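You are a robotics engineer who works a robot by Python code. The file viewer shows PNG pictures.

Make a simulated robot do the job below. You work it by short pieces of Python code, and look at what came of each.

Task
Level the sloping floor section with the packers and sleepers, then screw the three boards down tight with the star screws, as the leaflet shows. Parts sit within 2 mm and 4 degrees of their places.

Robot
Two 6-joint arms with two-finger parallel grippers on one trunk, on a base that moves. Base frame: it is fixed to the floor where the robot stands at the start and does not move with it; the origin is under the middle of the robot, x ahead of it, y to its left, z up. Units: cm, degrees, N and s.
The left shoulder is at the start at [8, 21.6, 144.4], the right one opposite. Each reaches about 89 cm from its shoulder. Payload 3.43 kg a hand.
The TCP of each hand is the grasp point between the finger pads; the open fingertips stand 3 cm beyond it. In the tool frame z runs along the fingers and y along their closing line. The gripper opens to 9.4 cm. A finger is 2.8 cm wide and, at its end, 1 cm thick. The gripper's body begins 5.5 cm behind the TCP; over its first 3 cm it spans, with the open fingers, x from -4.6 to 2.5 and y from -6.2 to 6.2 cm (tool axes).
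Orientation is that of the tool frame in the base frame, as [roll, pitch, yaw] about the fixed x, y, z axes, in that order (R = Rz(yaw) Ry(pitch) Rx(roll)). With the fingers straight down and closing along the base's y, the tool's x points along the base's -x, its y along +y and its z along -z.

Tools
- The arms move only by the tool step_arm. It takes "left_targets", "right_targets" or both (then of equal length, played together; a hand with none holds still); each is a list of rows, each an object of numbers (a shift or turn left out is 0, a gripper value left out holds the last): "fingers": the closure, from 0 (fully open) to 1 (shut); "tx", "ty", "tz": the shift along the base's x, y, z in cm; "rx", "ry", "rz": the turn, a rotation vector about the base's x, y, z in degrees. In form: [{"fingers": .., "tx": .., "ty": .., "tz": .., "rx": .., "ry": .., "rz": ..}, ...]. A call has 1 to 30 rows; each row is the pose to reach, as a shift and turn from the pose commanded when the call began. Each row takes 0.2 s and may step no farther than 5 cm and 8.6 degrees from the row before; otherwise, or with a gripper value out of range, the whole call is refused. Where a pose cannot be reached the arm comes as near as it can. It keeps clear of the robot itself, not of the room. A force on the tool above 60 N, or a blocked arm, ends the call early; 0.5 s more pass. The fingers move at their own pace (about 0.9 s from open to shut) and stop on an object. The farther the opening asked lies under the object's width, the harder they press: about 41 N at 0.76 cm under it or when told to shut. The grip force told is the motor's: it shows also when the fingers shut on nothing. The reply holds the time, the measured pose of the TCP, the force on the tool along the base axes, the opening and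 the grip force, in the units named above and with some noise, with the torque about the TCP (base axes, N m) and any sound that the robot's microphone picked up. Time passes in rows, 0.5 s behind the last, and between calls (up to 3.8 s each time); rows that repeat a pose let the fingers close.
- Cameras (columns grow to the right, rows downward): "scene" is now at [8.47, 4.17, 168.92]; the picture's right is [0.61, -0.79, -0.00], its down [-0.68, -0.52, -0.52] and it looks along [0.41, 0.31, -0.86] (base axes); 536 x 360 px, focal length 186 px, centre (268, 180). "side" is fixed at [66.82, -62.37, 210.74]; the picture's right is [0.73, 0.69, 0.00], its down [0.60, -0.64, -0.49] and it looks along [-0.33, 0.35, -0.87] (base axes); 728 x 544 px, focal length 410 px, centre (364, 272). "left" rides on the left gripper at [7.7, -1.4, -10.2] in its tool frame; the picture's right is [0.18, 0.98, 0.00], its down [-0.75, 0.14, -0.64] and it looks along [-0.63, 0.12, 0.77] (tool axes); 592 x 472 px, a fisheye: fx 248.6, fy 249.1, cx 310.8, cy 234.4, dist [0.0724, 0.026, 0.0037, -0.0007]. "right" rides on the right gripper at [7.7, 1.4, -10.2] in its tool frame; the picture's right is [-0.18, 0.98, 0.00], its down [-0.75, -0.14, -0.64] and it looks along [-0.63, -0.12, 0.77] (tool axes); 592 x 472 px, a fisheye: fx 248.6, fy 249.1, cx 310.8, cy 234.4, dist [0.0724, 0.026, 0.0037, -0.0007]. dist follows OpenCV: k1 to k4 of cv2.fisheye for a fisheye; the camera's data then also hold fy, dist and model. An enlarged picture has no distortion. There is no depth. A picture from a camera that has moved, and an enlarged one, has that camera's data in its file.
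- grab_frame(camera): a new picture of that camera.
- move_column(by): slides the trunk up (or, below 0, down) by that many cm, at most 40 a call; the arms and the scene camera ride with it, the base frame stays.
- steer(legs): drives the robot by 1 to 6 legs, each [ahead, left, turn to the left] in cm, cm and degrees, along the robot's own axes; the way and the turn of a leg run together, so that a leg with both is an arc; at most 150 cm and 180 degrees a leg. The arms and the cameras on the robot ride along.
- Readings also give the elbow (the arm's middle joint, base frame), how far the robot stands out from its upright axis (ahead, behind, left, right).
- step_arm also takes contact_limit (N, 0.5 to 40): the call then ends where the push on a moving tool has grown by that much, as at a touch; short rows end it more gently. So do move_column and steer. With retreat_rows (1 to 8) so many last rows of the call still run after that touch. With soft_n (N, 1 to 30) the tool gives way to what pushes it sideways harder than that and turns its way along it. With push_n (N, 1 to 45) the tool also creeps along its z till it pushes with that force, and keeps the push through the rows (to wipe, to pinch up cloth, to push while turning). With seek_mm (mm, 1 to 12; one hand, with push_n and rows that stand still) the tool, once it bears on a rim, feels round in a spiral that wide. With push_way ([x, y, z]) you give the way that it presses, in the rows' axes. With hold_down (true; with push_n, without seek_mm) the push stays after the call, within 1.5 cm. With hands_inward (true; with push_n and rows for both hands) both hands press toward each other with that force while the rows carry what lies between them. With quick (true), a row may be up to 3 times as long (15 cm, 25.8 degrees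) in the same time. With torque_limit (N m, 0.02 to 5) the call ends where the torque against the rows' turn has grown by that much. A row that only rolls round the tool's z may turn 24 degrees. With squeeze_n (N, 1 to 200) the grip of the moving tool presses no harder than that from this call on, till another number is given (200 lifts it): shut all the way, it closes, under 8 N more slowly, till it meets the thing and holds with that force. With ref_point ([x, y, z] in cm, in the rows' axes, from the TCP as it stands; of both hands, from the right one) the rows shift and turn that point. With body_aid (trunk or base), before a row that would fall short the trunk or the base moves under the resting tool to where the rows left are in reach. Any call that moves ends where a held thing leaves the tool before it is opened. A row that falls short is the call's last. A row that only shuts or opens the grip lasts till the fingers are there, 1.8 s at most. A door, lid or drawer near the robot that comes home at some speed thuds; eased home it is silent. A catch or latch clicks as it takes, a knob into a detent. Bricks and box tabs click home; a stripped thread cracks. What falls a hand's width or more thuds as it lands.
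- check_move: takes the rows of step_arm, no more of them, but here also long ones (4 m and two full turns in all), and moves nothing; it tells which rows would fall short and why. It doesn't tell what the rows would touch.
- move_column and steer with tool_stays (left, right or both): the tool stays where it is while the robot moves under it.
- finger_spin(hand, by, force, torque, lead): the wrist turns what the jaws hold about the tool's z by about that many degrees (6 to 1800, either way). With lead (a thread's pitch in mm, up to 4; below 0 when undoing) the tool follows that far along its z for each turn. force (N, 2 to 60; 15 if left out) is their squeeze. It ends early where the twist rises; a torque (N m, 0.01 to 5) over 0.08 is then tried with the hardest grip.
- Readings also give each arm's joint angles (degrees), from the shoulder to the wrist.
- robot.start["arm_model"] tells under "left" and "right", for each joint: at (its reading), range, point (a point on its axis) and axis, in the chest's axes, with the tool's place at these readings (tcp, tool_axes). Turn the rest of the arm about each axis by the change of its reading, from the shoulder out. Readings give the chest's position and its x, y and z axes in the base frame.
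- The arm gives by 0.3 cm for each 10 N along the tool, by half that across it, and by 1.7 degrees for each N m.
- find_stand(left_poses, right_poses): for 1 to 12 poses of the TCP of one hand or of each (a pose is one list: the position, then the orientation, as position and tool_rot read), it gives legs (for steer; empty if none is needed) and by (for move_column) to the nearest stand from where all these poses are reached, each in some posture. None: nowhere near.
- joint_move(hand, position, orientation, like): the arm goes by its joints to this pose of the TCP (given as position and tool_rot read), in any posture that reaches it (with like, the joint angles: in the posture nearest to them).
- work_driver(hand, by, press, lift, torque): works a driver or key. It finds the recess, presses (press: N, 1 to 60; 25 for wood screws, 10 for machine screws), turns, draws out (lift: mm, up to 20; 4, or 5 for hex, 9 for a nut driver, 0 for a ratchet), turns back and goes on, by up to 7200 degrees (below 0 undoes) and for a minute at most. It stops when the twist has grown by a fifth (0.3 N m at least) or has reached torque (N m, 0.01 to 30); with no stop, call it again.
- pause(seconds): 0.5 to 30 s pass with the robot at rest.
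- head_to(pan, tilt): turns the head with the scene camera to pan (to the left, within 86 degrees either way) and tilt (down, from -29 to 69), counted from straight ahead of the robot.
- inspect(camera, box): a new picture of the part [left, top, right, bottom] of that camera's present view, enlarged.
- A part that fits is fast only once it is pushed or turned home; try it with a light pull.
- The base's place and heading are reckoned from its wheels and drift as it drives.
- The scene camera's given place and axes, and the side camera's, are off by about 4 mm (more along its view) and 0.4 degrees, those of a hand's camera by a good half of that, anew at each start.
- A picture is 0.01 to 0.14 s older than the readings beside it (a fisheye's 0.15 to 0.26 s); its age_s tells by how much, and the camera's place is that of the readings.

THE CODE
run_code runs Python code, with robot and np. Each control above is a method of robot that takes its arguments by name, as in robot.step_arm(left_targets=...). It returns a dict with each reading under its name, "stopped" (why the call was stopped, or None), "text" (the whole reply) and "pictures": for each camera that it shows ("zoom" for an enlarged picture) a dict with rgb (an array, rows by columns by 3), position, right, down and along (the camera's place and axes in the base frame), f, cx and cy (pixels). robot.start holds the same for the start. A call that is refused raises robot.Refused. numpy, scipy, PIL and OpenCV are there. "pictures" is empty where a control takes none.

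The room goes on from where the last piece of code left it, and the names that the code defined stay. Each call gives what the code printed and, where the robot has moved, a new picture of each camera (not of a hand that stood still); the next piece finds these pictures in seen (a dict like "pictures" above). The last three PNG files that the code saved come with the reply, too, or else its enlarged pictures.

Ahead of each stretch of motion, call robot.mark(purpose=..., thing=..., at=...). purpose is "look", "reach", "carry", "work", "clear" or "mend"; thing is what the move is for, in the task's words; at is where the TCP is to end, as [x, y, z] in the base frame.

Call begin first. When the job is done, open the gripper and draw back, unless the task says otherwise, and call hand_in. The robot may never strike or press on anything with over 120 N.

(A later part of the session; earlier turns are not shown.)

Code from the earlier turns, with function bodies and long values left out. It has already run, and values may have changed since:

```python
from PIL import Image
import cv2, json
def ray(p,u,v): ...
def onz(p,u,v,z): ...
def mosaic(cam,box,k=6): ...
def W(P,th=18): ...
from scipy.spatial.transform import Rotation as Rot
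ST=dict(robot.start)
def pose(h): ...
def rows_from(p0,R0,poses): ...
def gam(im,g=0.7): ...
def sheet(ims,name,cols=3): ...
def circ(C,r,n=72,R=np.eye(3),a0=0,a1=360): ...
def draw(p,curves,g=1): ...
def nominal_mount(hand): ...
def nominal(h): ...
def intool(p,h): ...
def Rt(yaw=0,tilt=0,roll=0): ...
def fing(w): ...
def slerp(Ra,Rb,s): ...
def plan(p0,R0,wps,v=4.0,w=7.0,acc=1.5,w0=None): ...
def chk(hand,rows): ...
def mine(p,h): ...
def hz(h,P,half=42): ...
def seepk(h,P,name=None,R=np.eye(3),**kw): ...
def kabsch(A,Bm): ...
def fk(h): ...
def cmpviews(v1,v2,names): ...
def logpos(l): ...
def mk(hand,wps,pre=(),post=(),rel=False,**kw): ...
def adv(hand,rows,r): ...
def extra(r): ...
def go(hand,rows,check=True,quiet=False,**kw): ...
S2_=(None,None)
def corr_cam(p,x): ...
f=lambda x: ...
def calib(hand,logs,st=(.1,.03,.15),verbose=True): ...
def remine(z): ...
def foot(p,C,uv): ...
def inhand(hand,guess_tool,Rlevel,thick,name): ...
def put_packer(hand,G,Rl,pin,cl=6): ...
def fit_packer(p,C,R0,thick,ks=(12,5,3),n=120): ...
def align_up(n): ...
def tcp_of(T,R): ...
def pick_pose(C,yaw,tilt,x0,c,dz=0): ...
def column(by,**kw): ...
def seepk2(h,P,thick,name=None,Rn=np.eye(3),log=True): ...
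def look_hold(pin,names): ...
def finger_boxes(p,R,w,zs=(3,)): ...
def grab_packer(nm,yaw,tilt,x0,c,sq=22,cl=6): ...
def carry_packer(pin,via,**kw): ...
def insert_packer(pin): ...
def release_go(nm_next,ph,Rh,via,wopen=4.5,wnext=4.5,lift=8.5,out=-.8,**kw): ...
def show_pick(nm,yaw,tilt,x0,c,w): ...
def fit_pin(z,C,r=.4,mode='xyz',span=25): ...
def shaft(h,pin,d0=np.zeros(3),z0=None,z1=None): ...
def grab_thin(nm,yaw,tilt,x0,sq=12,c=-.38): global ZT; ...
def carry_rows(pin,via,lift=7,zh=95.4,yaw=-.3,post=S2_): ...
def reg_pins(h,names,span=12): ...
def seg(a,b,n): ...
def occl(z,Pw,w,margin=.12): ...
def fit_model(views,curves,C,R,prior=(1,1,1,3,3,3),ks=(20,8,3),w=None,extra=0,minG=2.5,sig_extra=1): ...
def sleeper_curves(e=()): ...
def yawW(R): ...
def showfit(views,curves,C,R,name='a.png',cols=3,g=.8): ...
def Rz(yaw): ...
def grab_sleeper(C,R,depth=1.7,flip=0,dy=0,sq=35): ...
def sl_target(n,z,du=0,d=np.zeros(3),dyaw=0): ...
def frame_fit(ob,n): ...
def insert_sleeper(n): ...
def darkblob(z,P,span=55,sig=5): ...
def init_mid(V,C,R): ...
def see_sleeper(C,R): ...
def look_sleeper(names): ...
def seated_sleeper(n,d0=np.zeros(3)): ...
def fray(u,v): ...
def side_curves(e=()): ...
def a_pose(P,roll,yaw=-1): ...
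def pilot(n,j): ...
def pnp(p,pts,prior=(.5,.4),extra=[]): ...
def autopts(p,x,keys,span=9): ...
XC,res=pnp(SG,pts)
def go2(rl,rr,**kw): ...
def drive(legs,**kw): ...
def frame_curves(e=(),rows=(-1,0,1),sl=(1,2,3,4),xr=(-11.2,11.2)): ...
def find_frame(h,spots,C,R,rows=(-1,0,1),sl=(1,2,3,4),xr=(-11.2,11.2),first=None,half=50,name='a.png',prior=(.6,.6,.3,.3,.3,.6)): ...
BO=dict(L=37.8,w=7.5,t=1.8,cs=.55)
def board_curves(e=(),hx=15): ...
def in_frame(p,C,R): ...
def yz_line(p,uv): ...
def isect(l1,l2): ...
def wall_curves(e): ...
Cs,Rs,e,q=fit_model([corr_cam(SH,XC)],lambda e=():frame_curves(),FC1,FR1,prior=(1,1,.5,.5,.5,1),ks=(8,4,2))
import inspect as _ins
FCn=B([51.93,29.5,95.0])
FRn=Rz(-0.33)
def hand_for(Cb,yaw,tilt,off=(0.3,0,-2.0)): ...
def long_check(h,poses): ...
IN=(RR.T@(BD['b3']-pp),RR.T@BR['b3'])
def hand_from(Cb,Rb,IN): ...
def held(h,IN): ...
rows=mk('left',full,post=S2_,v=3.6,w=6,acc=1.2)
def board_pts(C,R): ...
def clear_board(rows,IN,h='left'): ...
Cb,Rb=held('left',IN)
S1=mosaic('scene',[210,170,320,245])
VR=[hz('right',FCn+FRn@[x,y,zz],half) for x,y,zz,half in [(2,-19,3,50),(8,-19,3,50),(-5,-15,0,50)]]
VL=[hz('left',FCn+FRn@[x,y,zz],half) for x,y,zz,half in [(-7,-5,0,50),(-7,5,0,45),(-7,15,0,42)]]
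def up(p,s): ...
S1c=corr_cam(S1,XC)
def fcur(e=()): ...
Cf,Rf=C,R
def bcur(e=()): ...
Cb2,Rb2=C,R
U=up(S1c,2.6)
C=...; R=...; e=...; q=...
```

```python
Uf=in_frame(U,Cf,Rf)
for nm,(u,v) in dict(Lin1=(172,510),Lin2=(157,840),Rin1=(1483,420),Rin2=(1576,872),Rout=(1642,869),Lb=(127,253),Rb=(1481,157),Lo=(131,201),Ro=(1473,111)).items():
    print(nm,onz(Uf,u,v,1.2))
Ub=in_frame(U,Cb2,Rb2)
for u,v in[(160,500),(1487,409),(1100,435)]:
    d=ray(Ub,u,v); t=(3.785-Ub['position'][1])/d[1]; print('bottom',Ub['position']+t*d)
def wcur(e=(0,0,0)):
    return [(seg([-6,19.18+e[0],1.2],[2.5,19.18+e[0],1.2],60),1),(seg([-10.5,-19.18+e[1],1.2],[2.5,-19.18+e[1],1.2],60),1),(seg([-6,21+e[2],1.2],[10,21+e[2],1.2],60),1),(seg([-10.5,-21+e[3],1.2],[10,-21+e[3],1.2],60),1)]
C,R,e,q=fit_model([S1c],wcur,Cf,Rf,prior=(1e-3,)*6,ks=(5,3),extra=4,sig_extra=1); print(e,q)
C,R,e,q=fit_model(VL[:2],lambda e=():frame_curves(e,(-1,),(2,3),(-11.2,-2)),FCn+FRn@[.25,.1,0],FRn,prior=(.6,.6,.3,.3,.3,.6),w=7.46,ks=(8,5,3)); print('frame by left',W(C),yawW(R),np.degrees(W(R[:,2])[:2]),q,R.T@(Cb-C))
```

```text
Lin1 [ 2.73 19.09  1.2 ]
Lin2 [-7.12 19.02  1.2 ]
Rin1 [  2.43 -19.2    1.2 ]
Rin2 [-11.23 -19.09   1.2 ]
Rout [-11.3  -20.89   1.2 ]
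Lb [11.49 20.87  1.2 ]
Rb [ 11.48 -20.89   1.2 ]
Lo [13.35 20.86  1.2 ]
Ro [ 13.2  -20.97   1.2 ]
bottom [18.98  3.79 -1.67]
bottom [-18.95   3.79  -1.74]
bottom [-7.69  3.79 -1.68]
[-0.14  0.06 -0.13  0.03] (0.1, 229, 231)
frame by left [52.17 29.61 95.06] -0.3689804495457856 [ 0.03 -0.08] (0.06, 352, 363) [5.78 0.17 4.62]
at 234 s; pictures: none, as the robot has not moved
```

```python
BO['t']=1.7
def scene_fit(Cb0,Rb0,fc=None,bc=None,name='a.png',box=(210,170,320,245),F0=None):
    global S1,S1c,U
    fc=fc or fcur; bc=bc or bcur
    S1=mosaic('scene',list(box)); S1c=corr_cam(S1,XC)
    F0=F0 or (Cf,Rf)
    C1,R1,e,q=fit_model([S1c],fc,*F0,prior=(.6,.6,.02,.02,.02,.6),ks=(6,4,3)); print('frame',W(C1),round(yawW(R1),2),q)
    C2,R2,e,q=fit_model([S1c],bc,Cb0,Rb0,prior=(.6,.6,.3,.3,.5,.6),ks=(8,4,3)); print('board',W(C2),round(yawW(R2),2),np.degrees(W(R2[:,2])[:2]),q)
    print('board in frame',R1.T@(C2-C1),round(yawW(R2)-yawW(R1),2))
    U=up(S1c,2.6)
    Image.fromarray(draw(U,[P[::2]@R1.T+C1 for P,_ in fc()]+[P[::2]@R2.T+C2 for P,_ in bc()],.8)).save(name)
    return C1,R1,C2,R2
pp,RR=pose('left'); INs=(RR.T@(Cb2-pp),RR.T@Rb2)   # board in hand, as the scene camera has it
Rgoal=Rf@Rot.from_euler('z',90,degrees=True).as_matrix()
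p1,R1=hand_from(Cf+Rf@[6.0,-0.06,1.7+1.55],Rgoal,INs)
print(W(p1-pp))
r=go('left',mk('left',[(p1,R1)],rel=True,v=1.0,post=S2_),contact_limit=5)
Cf,Rf,Cb2,Rb2=scene_fit(*held('left',INs))
```

```text
[ 0.19 -0.04 -1.46]
left t 235.6 W [58.16 29.05 99.23] rot [180.0, 18.6, -72.3] F [0.3, -0.8, -2.1] T [-0.01, 0.05, -0.03] w 7.46 gf 40.8 stop None
   err [0.05 0.22 0.06] [-0.06 -0.16 -0.18]
frame [51.92 29.56 95.04] -0.26 (0.09, 409, 413)
board [58.13 29.49 98.34] 90.04 [0.03 0.47] (0.27, 262, 278)
board in frame [ 6.2  -0.04  3.32] 90.31
at 236 s; pictures: scene, left, side, a.png
```

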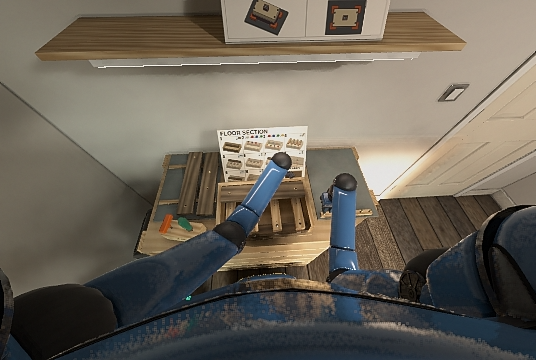

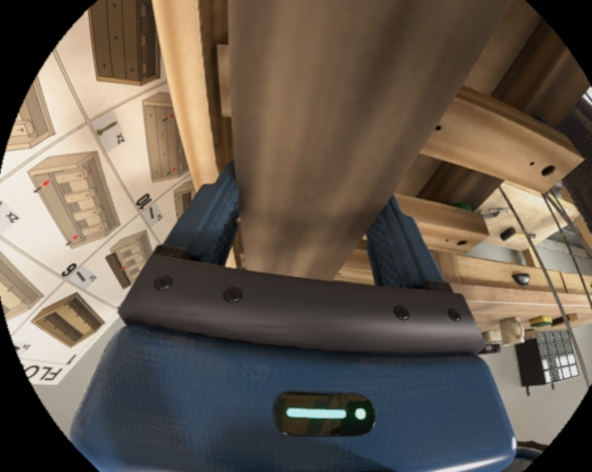

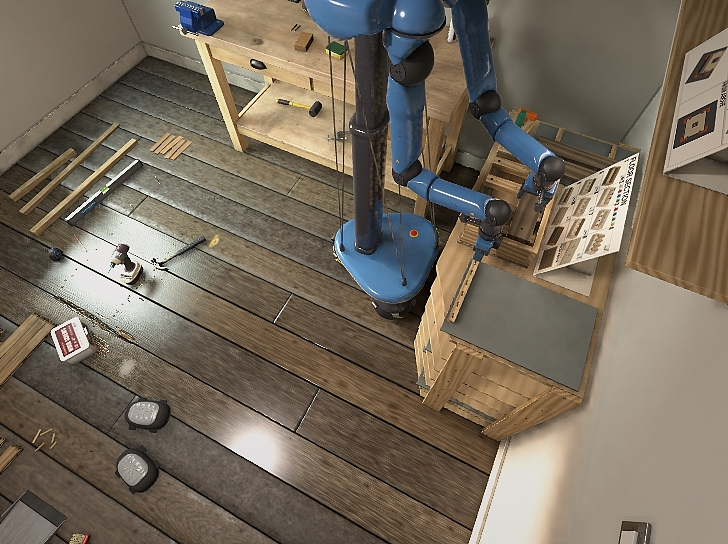

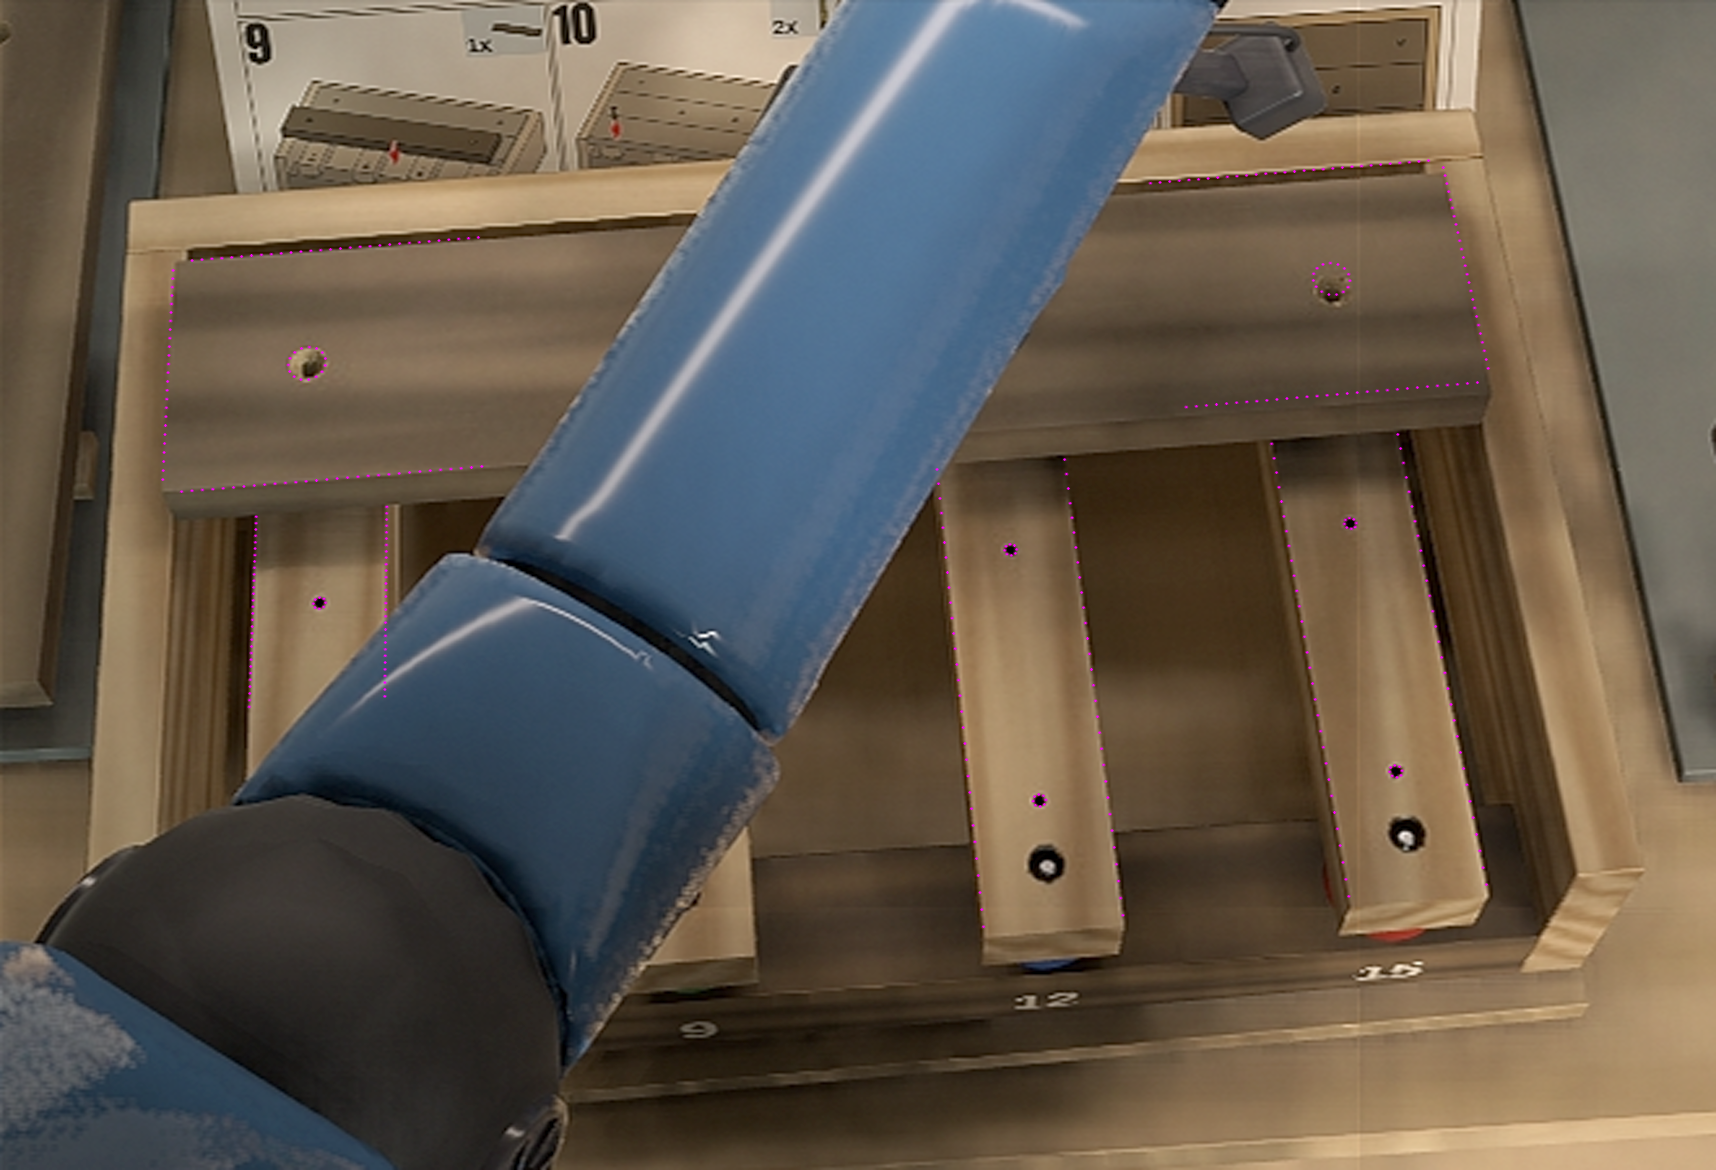

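```python
def bcur(e=(),hx=15,spans=((10,18.6),(-18.6,-10))):
    L=19; w=3.785
    return [(seg([a,w,0],[b,w,0],60),.5) for a,b in spans]+[(seg([a,w,-1.7],[b,w,-1.7],60),.3) for a,b in spans]+[(seg([s*L,-3.3,0],[s*L,3.5,0],50),1) for s in(-1,1)]+[(circ([s*hx,0,0],.54,30),1) for s in(-1,1)]
Cf,Rf,Cb2,Rb2=scene_fit(*held('left',INs))
```

```text
frame [51.92 29.56 95.04] -0.26 (0.09, 407, 412)
board [57.9  29.46 98.34] 89.45 [0.08 0.11] (0.17, 320, 341)
board in frame [ 5.98 -0.07  3.32] 89.71
at 236 s; pictures: a.png
```

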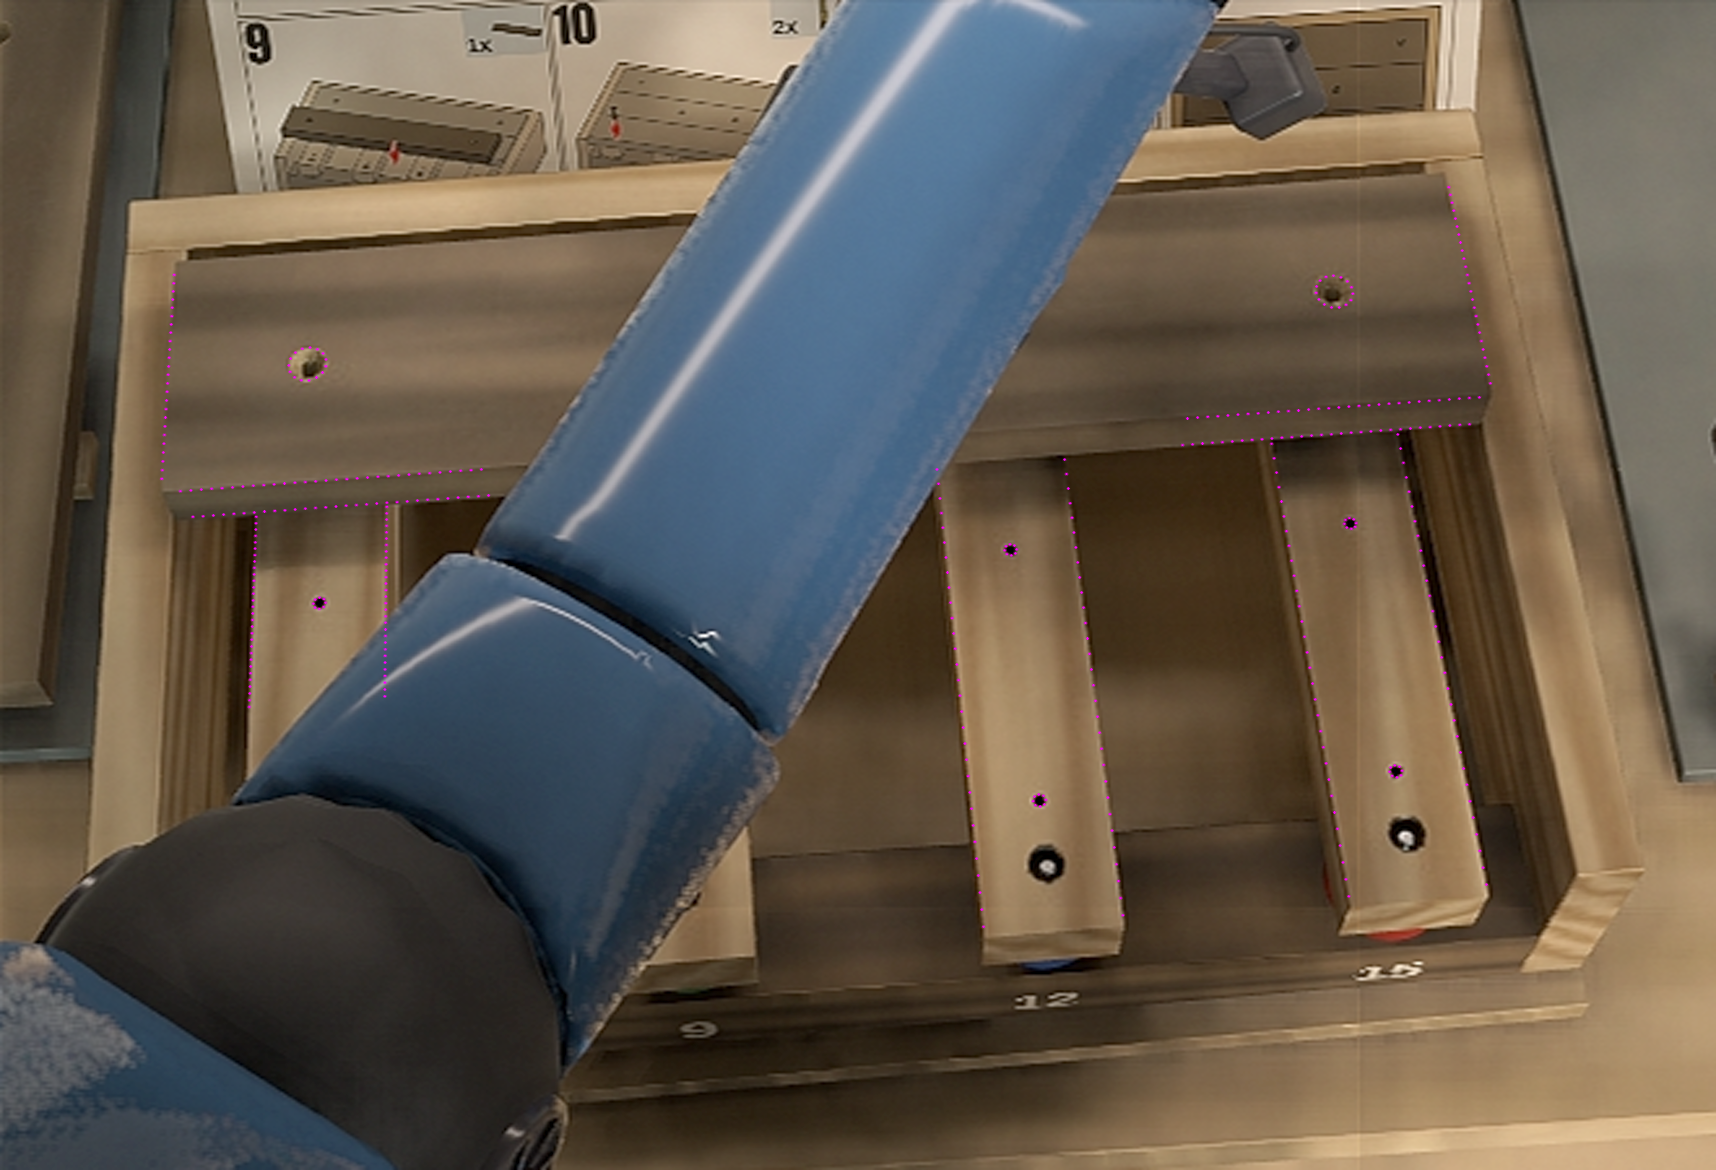

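```python
pp,RR=pose('left'); INs=(RR.T@(Cb2-pp),RR.T@Rb2)
Rgoal=Rf@Rot.from_euler('z',90,degrees=True).as_matrix()
p1,R1=hand_from(Cf+Rf@[6.0,-0.04,1.7-0.25],Rgoal,INs)
print(W(p1-pp))
r=go('left',mk('left',[(p1,R1)],rel=True,v=.35,w=3,post=S2_),contact_limit=4)
Cf,Rf,Cb2,Rb2=scene_fit(*held('left',INs))
```

```text
[ 0.02  0.03 -1.87]
left t 237.4 W [58.17 29.   97.71] rot [180.0, 18.9, -71.9] F [-0.3, -0.2, -1.6] T [0.07, -0.01, -0.04] w 7.46 gf 40.8 stop stopped in row 7 (left hand): the force on the tool changed by as much as was asked; the commanded pose now lies on the row's line, as far along as the tool got
   err [0. 0. 0.] [0. 0. 0.]
  | stopped in row 7 (left hand): the force on the tool changed by as much as was asked; the commanded pose now lies on the row's line, as far along as the tool got
frame [51.91 29.55 95.04] -0.27 (0.1, 393, 394)
board [58.06 29.5  96.89] 90.04 [ 0.1  -0.13] (0.2, 324, 346)
board in frame [ 6.15 -0.02  1.87] 90.31
at 237 s; pictures: scene, left, side, a.png
```

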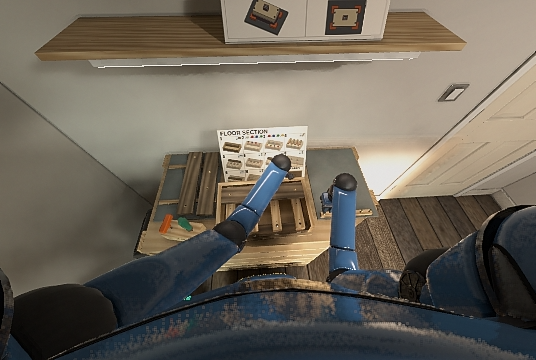

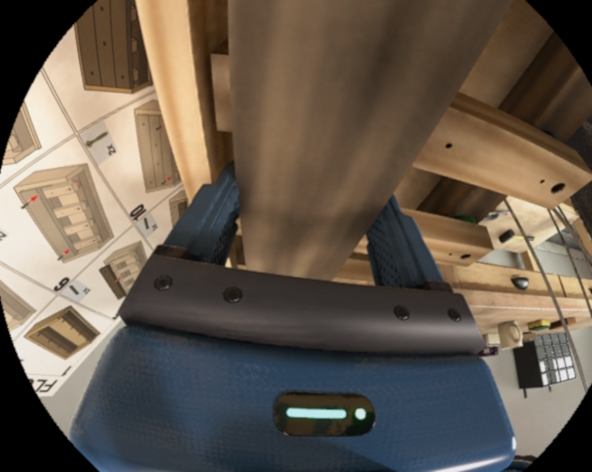

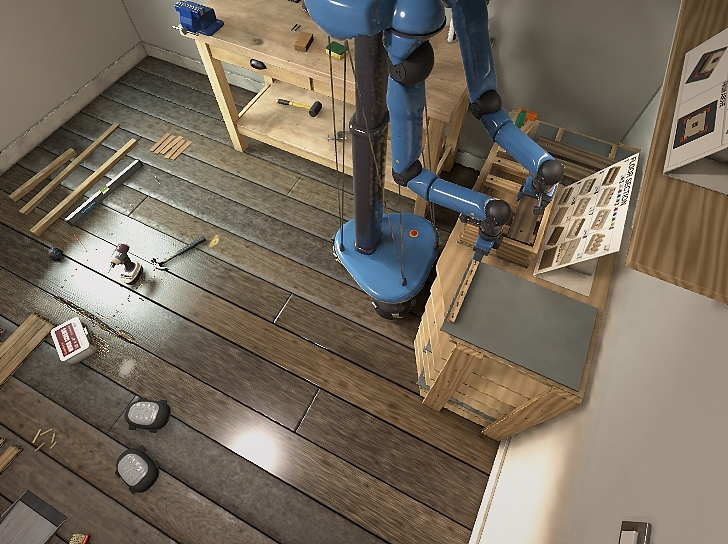

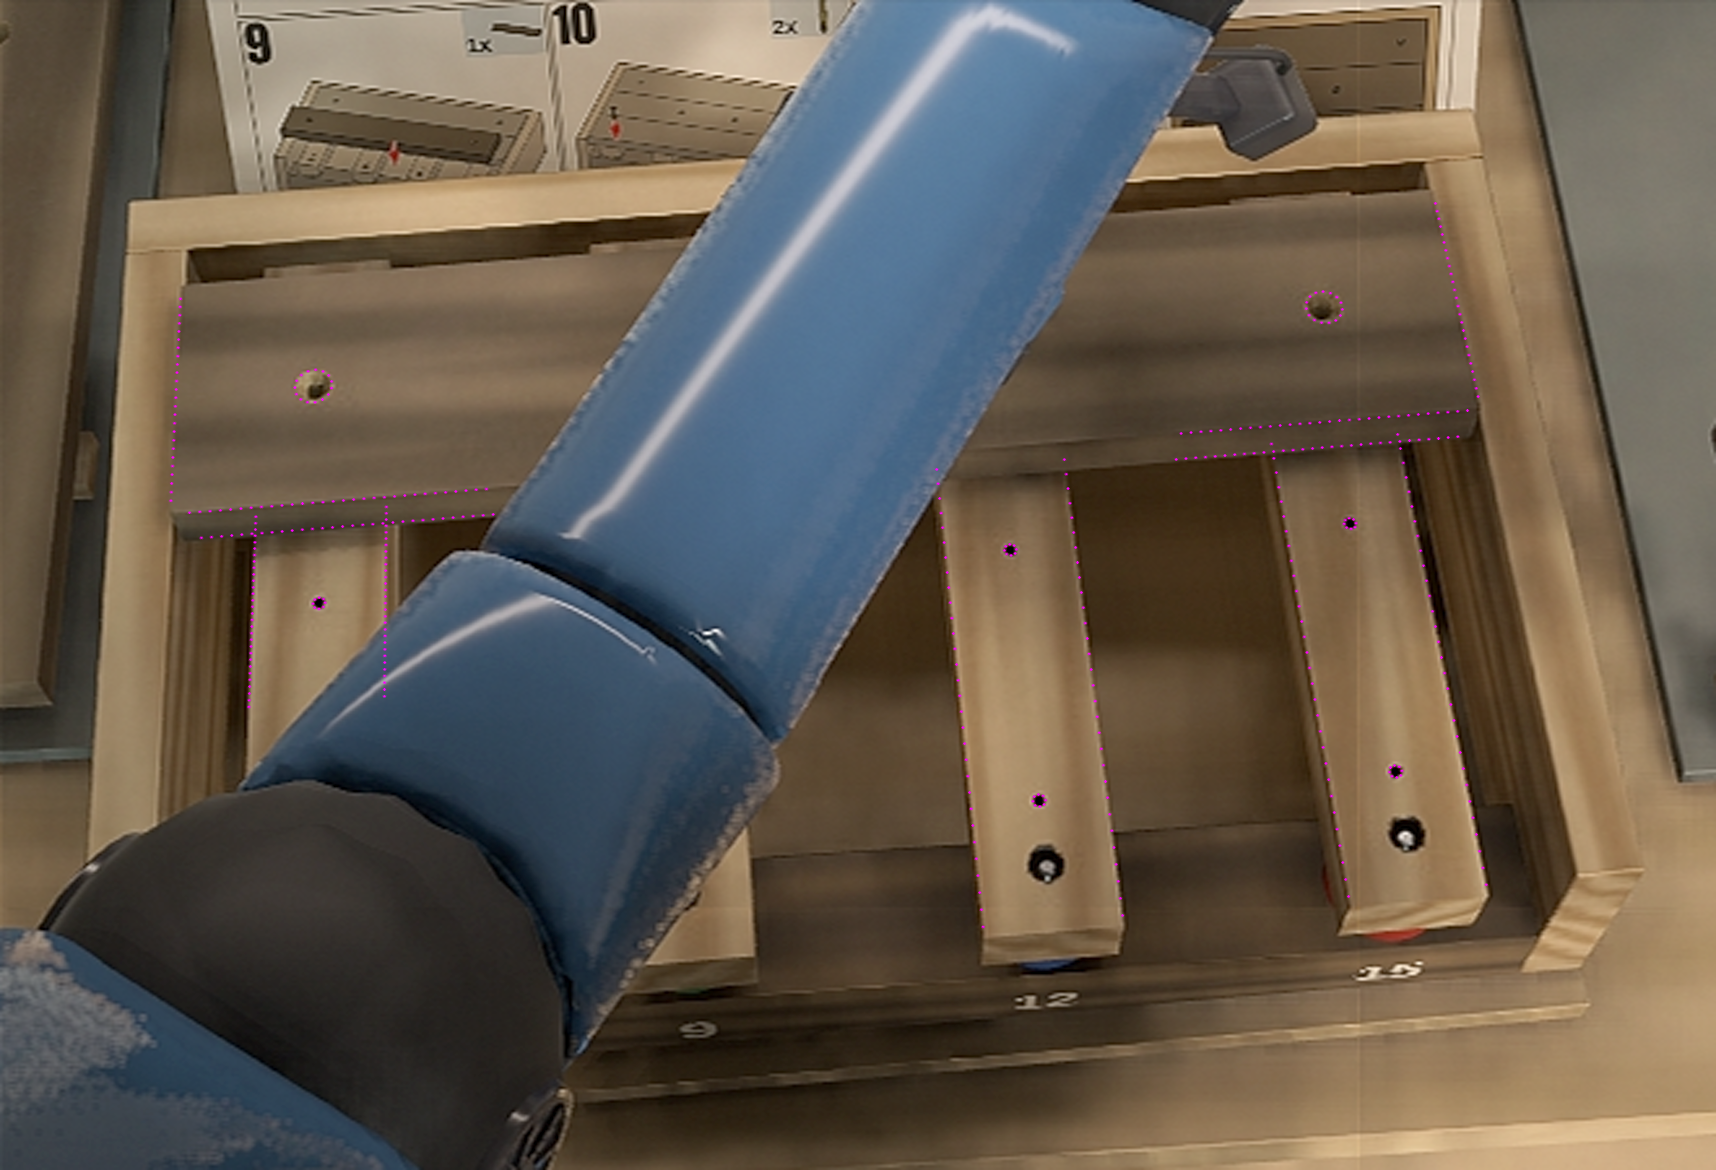

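```python
BO['t']=1.8
def push_rows(h,Cf,Rf,xb,xgoal,w1=8.05,roll=-11,ztip=0.8,tilt0=None,half=3.785):
    pp,RR=pose(h); a=np.array([0,w1/2,2.85]); yw=yawW(Rf)+90
    T0=pp+RR@a                       # near fingertip, once open
    Cb_,_=held(h,INs); d=Rf.T@(T0-Cb_)  # from the board's top centre
    Rp=Rt(yw,0,roll)
    at=lambda x,y,z,R:(Cb_+Rf@[x,y,z]-R@a,R)
    zt=ztip-1.8
    wps=[(*at(d[0]+.1,0,zt,Rp),.3),(*at(-half+(xgoal-xb),0,zt,Rp),0)]
    return d,wps
d,wps=push_rows('left',Cf,Rf,6.15,7.5); print(d)
pp,RR=pose('left')
ps=[(pp,RR,fing(8.05)),(pp,RR,None)]+plan(pp,RR,wps[:1],v=1.2,w=4.5,acc=.8)
ps+=plan(wps[0][0],wps[0][1],wps[1:],v=.35,acc=.5); ps+=[ps[-1]]*2
rows=rows_from(pp,RR,ps); print(len(rows),chk('left',rows))
Cb_,_=held('left',INs)
for p,R,_ in ps:
    f=lambda q:Rf.T@(p+R@np.array(q)-Cb_)+[6.15,0,1.8]
    print('near',f([1.4,4.025,2.85]),f([-1.4,4.025,2.85]),'far in',f([1.4,-4.025,2.85]),f([-1.4,-4.025,2.85]),'far out',f([1.4,-5.08,2.85])[[0,2]])
```

```text
[-3.76  0.48 -1.82]
15 every row is in reach
near [ 2.4  -0.84 -0.47] [2.38 1.81 0.43] far in [10.45 -0.79 -0.46] [10.43  1.86  0.45] far out [11.51 -0.45]
near [ 2.4  -0.84 -0.47] [2.38 1.81 0.43] far in [10.45 -0.79 -0.46] [10.43  1.86  0.45] far out [11.51 -0.45]
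near [ 2.41 -0.88 -0.38] [2.38 1.79 0.45] far in [10.46 -0.85 -0.24] [10.43  1.82  0.59] far out [11.51 -0.22]
near [ 2.42 -0.97 -0.18] [2.39 1.75 0.49] far in [10.46 -0.98  0.25] [10.43  1.73  0.92] far out [11.51  0.3 ]
near [ 2.44 -1.07  0.04] [2.4  1.68 0.55] far in [10.46 -1.1   0.74] [10.42  1.65  1.25] far out [11.51  0.84]
near [ 2.45 -1.17  0.27] [2.43 1.61 0.61] far in [10.44 -1.21  1.26] [10.42  1.57  1.6 ] far out [11.49  1.39]
near [ 2.47 -1.28  0.52] [2.45 1.51 0.7 ] far in [10.42 -1.31  1.78] [10.41  1.48  1.96] far out [11.46  1.95]
near [ 2.49 -1.37  0.73] [2.48 1.43 0.77] far in [10.4  -1.38  2.21] [10.39  1.42  2.25] far out [11.44  2.4 ]
near [ 2.49 -1.4   0.8 ] [2.49 1.4  0.8 ] far in [10.39 -1.4   2.36] [10.39  1.4   2.35] far out [11.43  2.56]
near [ 2.83 -1.4   0.8 ] [2.83 1.4  0.8 ] far in [10.73 -1.4   2.36] [10.73  1.4   2.35] far out [11.77  2.56]
near [ 3.18 -1.4   0.8 ] [3.18 1.4  0.8 ] far in [11.08 -1.4   2.36] [11.08  1.4   2.35] far out [12.11  2.56]
near [ 3.52 -1.4   0.8 ] [3.52 1.4  0.8 ] far in [11.42 -1.4   2.36] [11.42  1.4   2.35] far out [12.45  2.56]
near [ 3.72 -1.4   0.8 ] [3.71 1.4  0.8 ] far in [11.61 -1.4   2.36] [11.61  1.4   2.35] far out [12.65  2.56]
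near [ 3.72 -1.4   0.8 ] [3.71 1.4  0.8 ] far in [11.61 -1.4   2.36] [11.61  1.4   2.35] far out [12.65  2.56]
near [ 3.72 -1.4   0.8 ] [3.71 1.4  0.8 ] far in [11.61 -1.4   2.36] [11.61  1.4   2.35] far out [12.65  2.56]
at 237 s; pictures: scene, side
```

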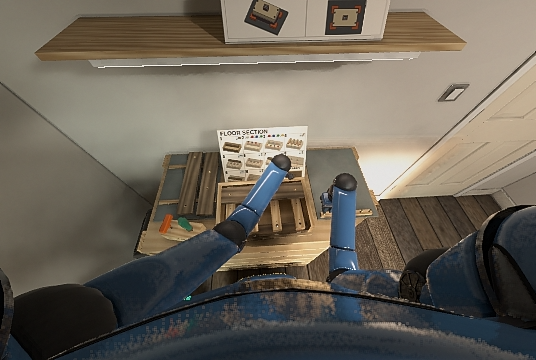

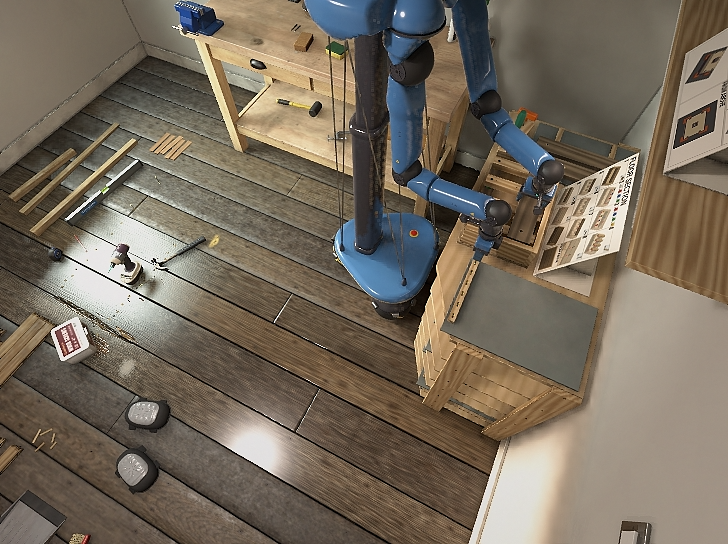

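```python
def push_plan(h,Rf,xb,xgoal,INs,w1=8.05,roll=-11,ztip=0.8,half=3.785,verbose=True):
    pp,RR=pose(h); a=np.array([0,w1/2,2.85]); yw=yawW(Rf)+90
    I0=INs[0].copy(); I0[1]=0; Cb_=pp+RR@I0
    d=Rf.T@(pp+RR@a-Cb_)
    Rp=Rt(yw,0,roll); zt=ztip-1.8
    at=lambda x,y,z,R:(Cb_+Rf@[x,y,z]-R@a,R)
    wps=[(*at(d[0]+.15,0,zt,Rp),0),(*at(-half+(xgoal-xb),0,zt,Rp),0)]
    ps=[(pp,RR,fing(w1)),(pp,RR,None)]+plan(pp,RR,wps[:1],v=1.2,w=4.5,acc=.8)
    ps+=plan(wps[0][0],wps[0][1],wps[1:],v=.35,acc=.5); ps+=[ps[-1]]*2
    if verbose:
        for p,R,_ in ps[1:-2]:
            f=lambda q:Rf.T@(p+R@np.array(q)-Cb_)+[xb,0,1.8]
            print('near',f([1.4,w1/2,2.85]),f([-1.4,w1/2,2.85]),'far in',f([1.4,-w1/2,2.85]),f([-1.4,-w1/2,2.85]),'far out',f([1.4,-w1/2-1.05,2.85])[[0,2]])
    return rows_from(pp,RR,ps),wps[-1][0]
rows,pe=push_plan('left',Rf,6.15,7.5,INs)
robot.mark(purpose='work',thing='back board',at=pe.tolist())
r=go('left',rows,contact_limit=8)
Cf,Rf,Cb2,Rb2=scene_fit(Cf+Rf@[7.5,0,1.8],Rb2)
```

```text
near [ 2.14 -0.84 -0.47] [2.12 1.81 0.43] far in [10.19 -0.79 -0.46] [10.17  1.86  0.45] far out [11.24 -0.45]
near [ 2.15 -0.88 -0.38] [2.12 1.79 0.45] far in [10.19 -0.86 -0.24] [10.17  1.82  0.59] far out [11.24 -0.22]
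near [ 2.17 -0.97 -0.18] [2.14 1.74 0.49] far in [10.21 -0.99  0.25] [10.18  1.73  0.92] far out [11.26  0.3 ]
near [ 2.19 -1.07  0.04] [2.16 1.68 0.55] far in [10.21 -1.11  0.74] [10.18  1.65  1.25] far out [11.26  0.84]
near [ 2.22 -1.17  0.27] [2.19 1.6  0.61] far in [10.21 -1.21  1.26] [10.18  1.57  1.6 ] far out [11.25  1.38]
near [ 2.25 -1.28  0.52] [2.23 1.51 0.7 ] far in [10.2  -1.31  1.78] [10.18  1.48  1.96] far out [11.23  1.95]
near [ 2.27 -1.37  0.73] [2.26 1.43 0.77] far in [10.18 -1.38  2.21] [10.18  1.42  2.25] far out [11.21  2.4 ]
near [ 2.28 -1.4   0.8 ] [2.28 1.4  0.8 ] far in [10.17 -1.4   2.36] [10.17  1.4   2.35] far out [11.2   2.56]
near [ 2.59 -1.4   0.8 ] [2.59 1.4  0.8 ] far in [10.49 -1.4   2.36] [10.49  1.4   2.35] far out [11.52  2.56]
near [ 2.91 -1.4   0.8 ] [2.91 1.4  0.8 ] far in [10.8  -1.4   2.36] [10.8   1.4   2.35] far out [11.83  2.56]
near [ 3.22 -1.4   0.8 ] [3.22 1.4  0.8 ] far in [11.12 -1.4   2.36] [11.12  1.4   2.35] far out [12.15  2.56]
near [ 3.54 -1.4   0.8 ] [3.54 1.4  0.8 ] far in [11.43 -1.4   2.36] [11.43  1.4   2.35] far out [12.46  2.56]
near [ 3.72 -1.4   0.8 ] [3.71 1.4  0.8 ] far in [11.61 -1.4   2.36] [11.61  1.4   2.35] far out [12.64  2.56]
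left t 238.4 W [58.18 29.01 97.68] rot [179.9, 18.9, -71.9] F [0.1, -0.4, 0.4] T [0.03, -0.01, -0.02] w 8.12 gf 0.0 stop stopped in row 2 (left hand): the force on the tool changed by as much as was asked; the commanded pose now lies on the row's line, as far along as the tool got
   err [0. 0. 0.] [0. 0. 0.]
  | stopped in row 2 (left hand): the force on the tool changed by as much as was asked; the commanded pose now lies on the row's line, as far along as the tool got
frame [51.92 29.56 95.04] -0.27 (0.1, 389, 400)
board [59.03 29.54 96.86] 90.31 [0.12 0.02] (0.22, 240, 261)
board in frame [7.11 0.02 1.84] 90.58
at 238 s; pictures: scene, left, side, a.png
```

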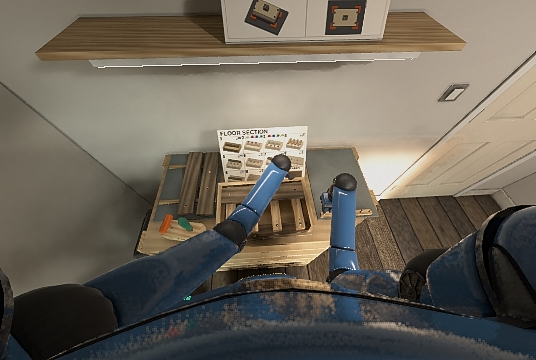

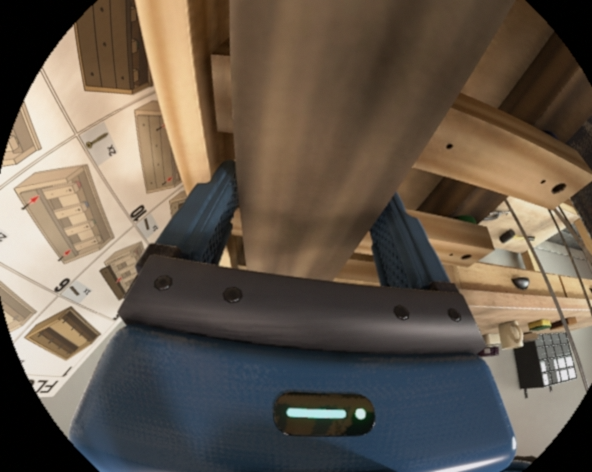

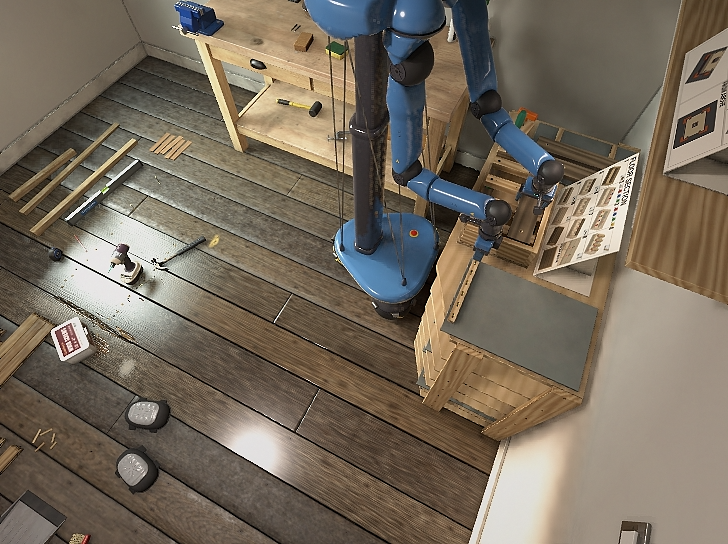

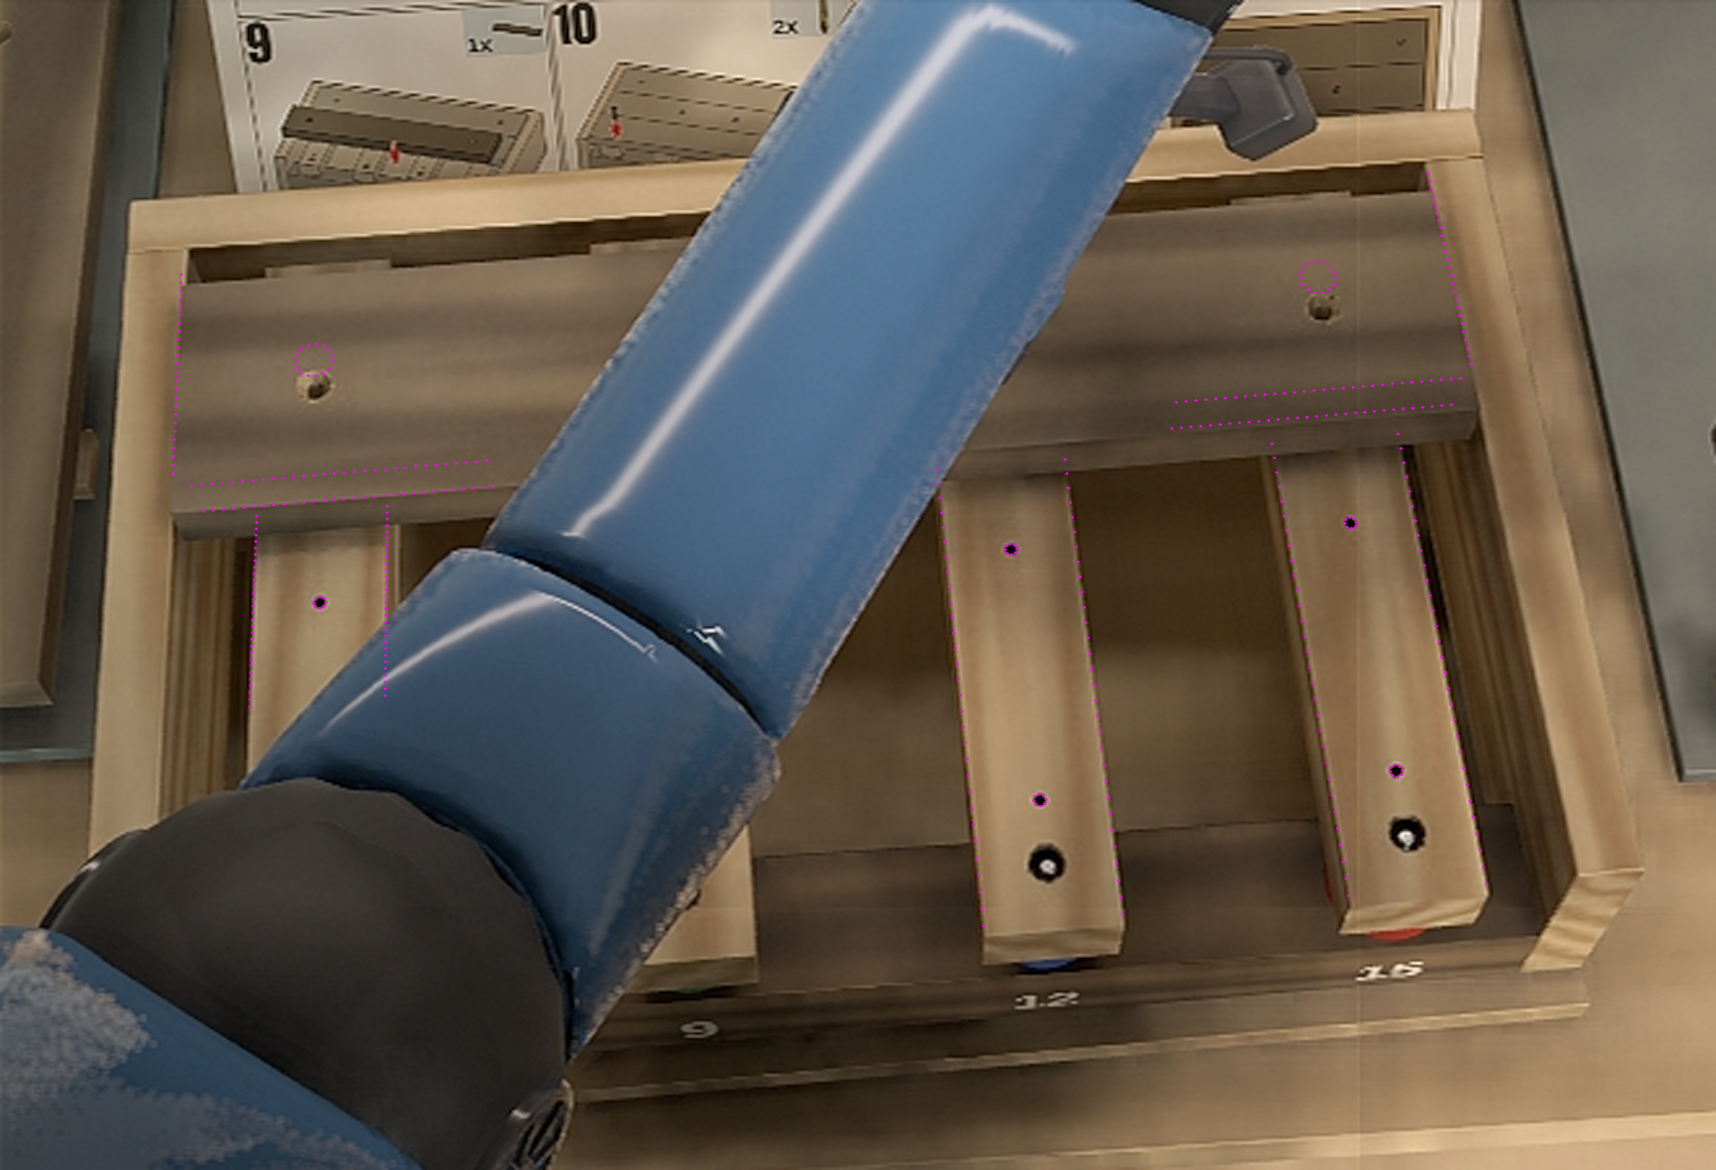

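```python
def push_plan(h,Rf,xb,xgoal,INs,roll=-11,ztip=0.8,half=3.785,dx=.05):
    w1=ST[h+'_grip_width']
    pp,RR=pose(h); a=np.array([0,w1/2,2.85]); yw=yawW(Rf)+90
    I0=INs[0].copy(); I0[1]=0; Cb_=pp+RR@I0
    d=Rf.T@(pp+RR@a-Cb_)
    Rp=Rt(yw,0,roll); zt=ztip-1.8
    at=lambda x,y,z,R:(Cb_+Rf@[x,y,z]-R@a,R)
    wps=[(*at(d[0]+dx,0,zt,Rp),0),(*at(-half+(xgoal-xb),0,zt,Rp),0)]
    ps=plan(pp,RR,wps[:1],v=1.2,w=4.5,acc=.8)
    ps+=plan(wps[0][0],wps[0][1],wps[1:],v=.35,acc=.5); ps+=[ps[-1]]*2
    return rows_from(pp,RR,ps),wps[-1][0]
rows,pe=push_plan('left',Rf,6.15,7.5,INs)
r=go('left',rows,contact_limit=8)
def holes_scene(hx=15,x0=7.5):
    out=[]
    for s in(1,-1):
        P=Cf+Rf@[x0,s*hx,1.8]; out.append(Rf.T@(onz(S1c,*darkblob(S1c,P,14,1.5),P[2])-Cf))
    return out
Cf,Rf,Cb2,Rb2=scene_fit(Cf+Rf@[7.5 if not r['stopped'] else 6.15,0,1.8],Rf@Rot.from_euler('z',90,degrees=True).as_matrix())
```

```text
left t 241.4 W [59.18 29.38 99.47] rot [-169.2, 0.2, -72.3] F [-0.7, -0.4, -0.7] T [-0.04, 0.03, 0.01] w 8.12 gf 0.4 stop None
   err [-0.01 -0.04  0.1 ] [ 0.2   0.2  -0.02]
frame [51.98 29.56 95.04] -0.23 (0.08, 377, 380)
board [59.26 29.86 97.02] 89.75 [ 0.15 -0.09] (0.28, 260, 327)
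board in frame [7.28 0.33 1.99] 89.98
at 241 s; pictures: scene, left, side, a.png
```

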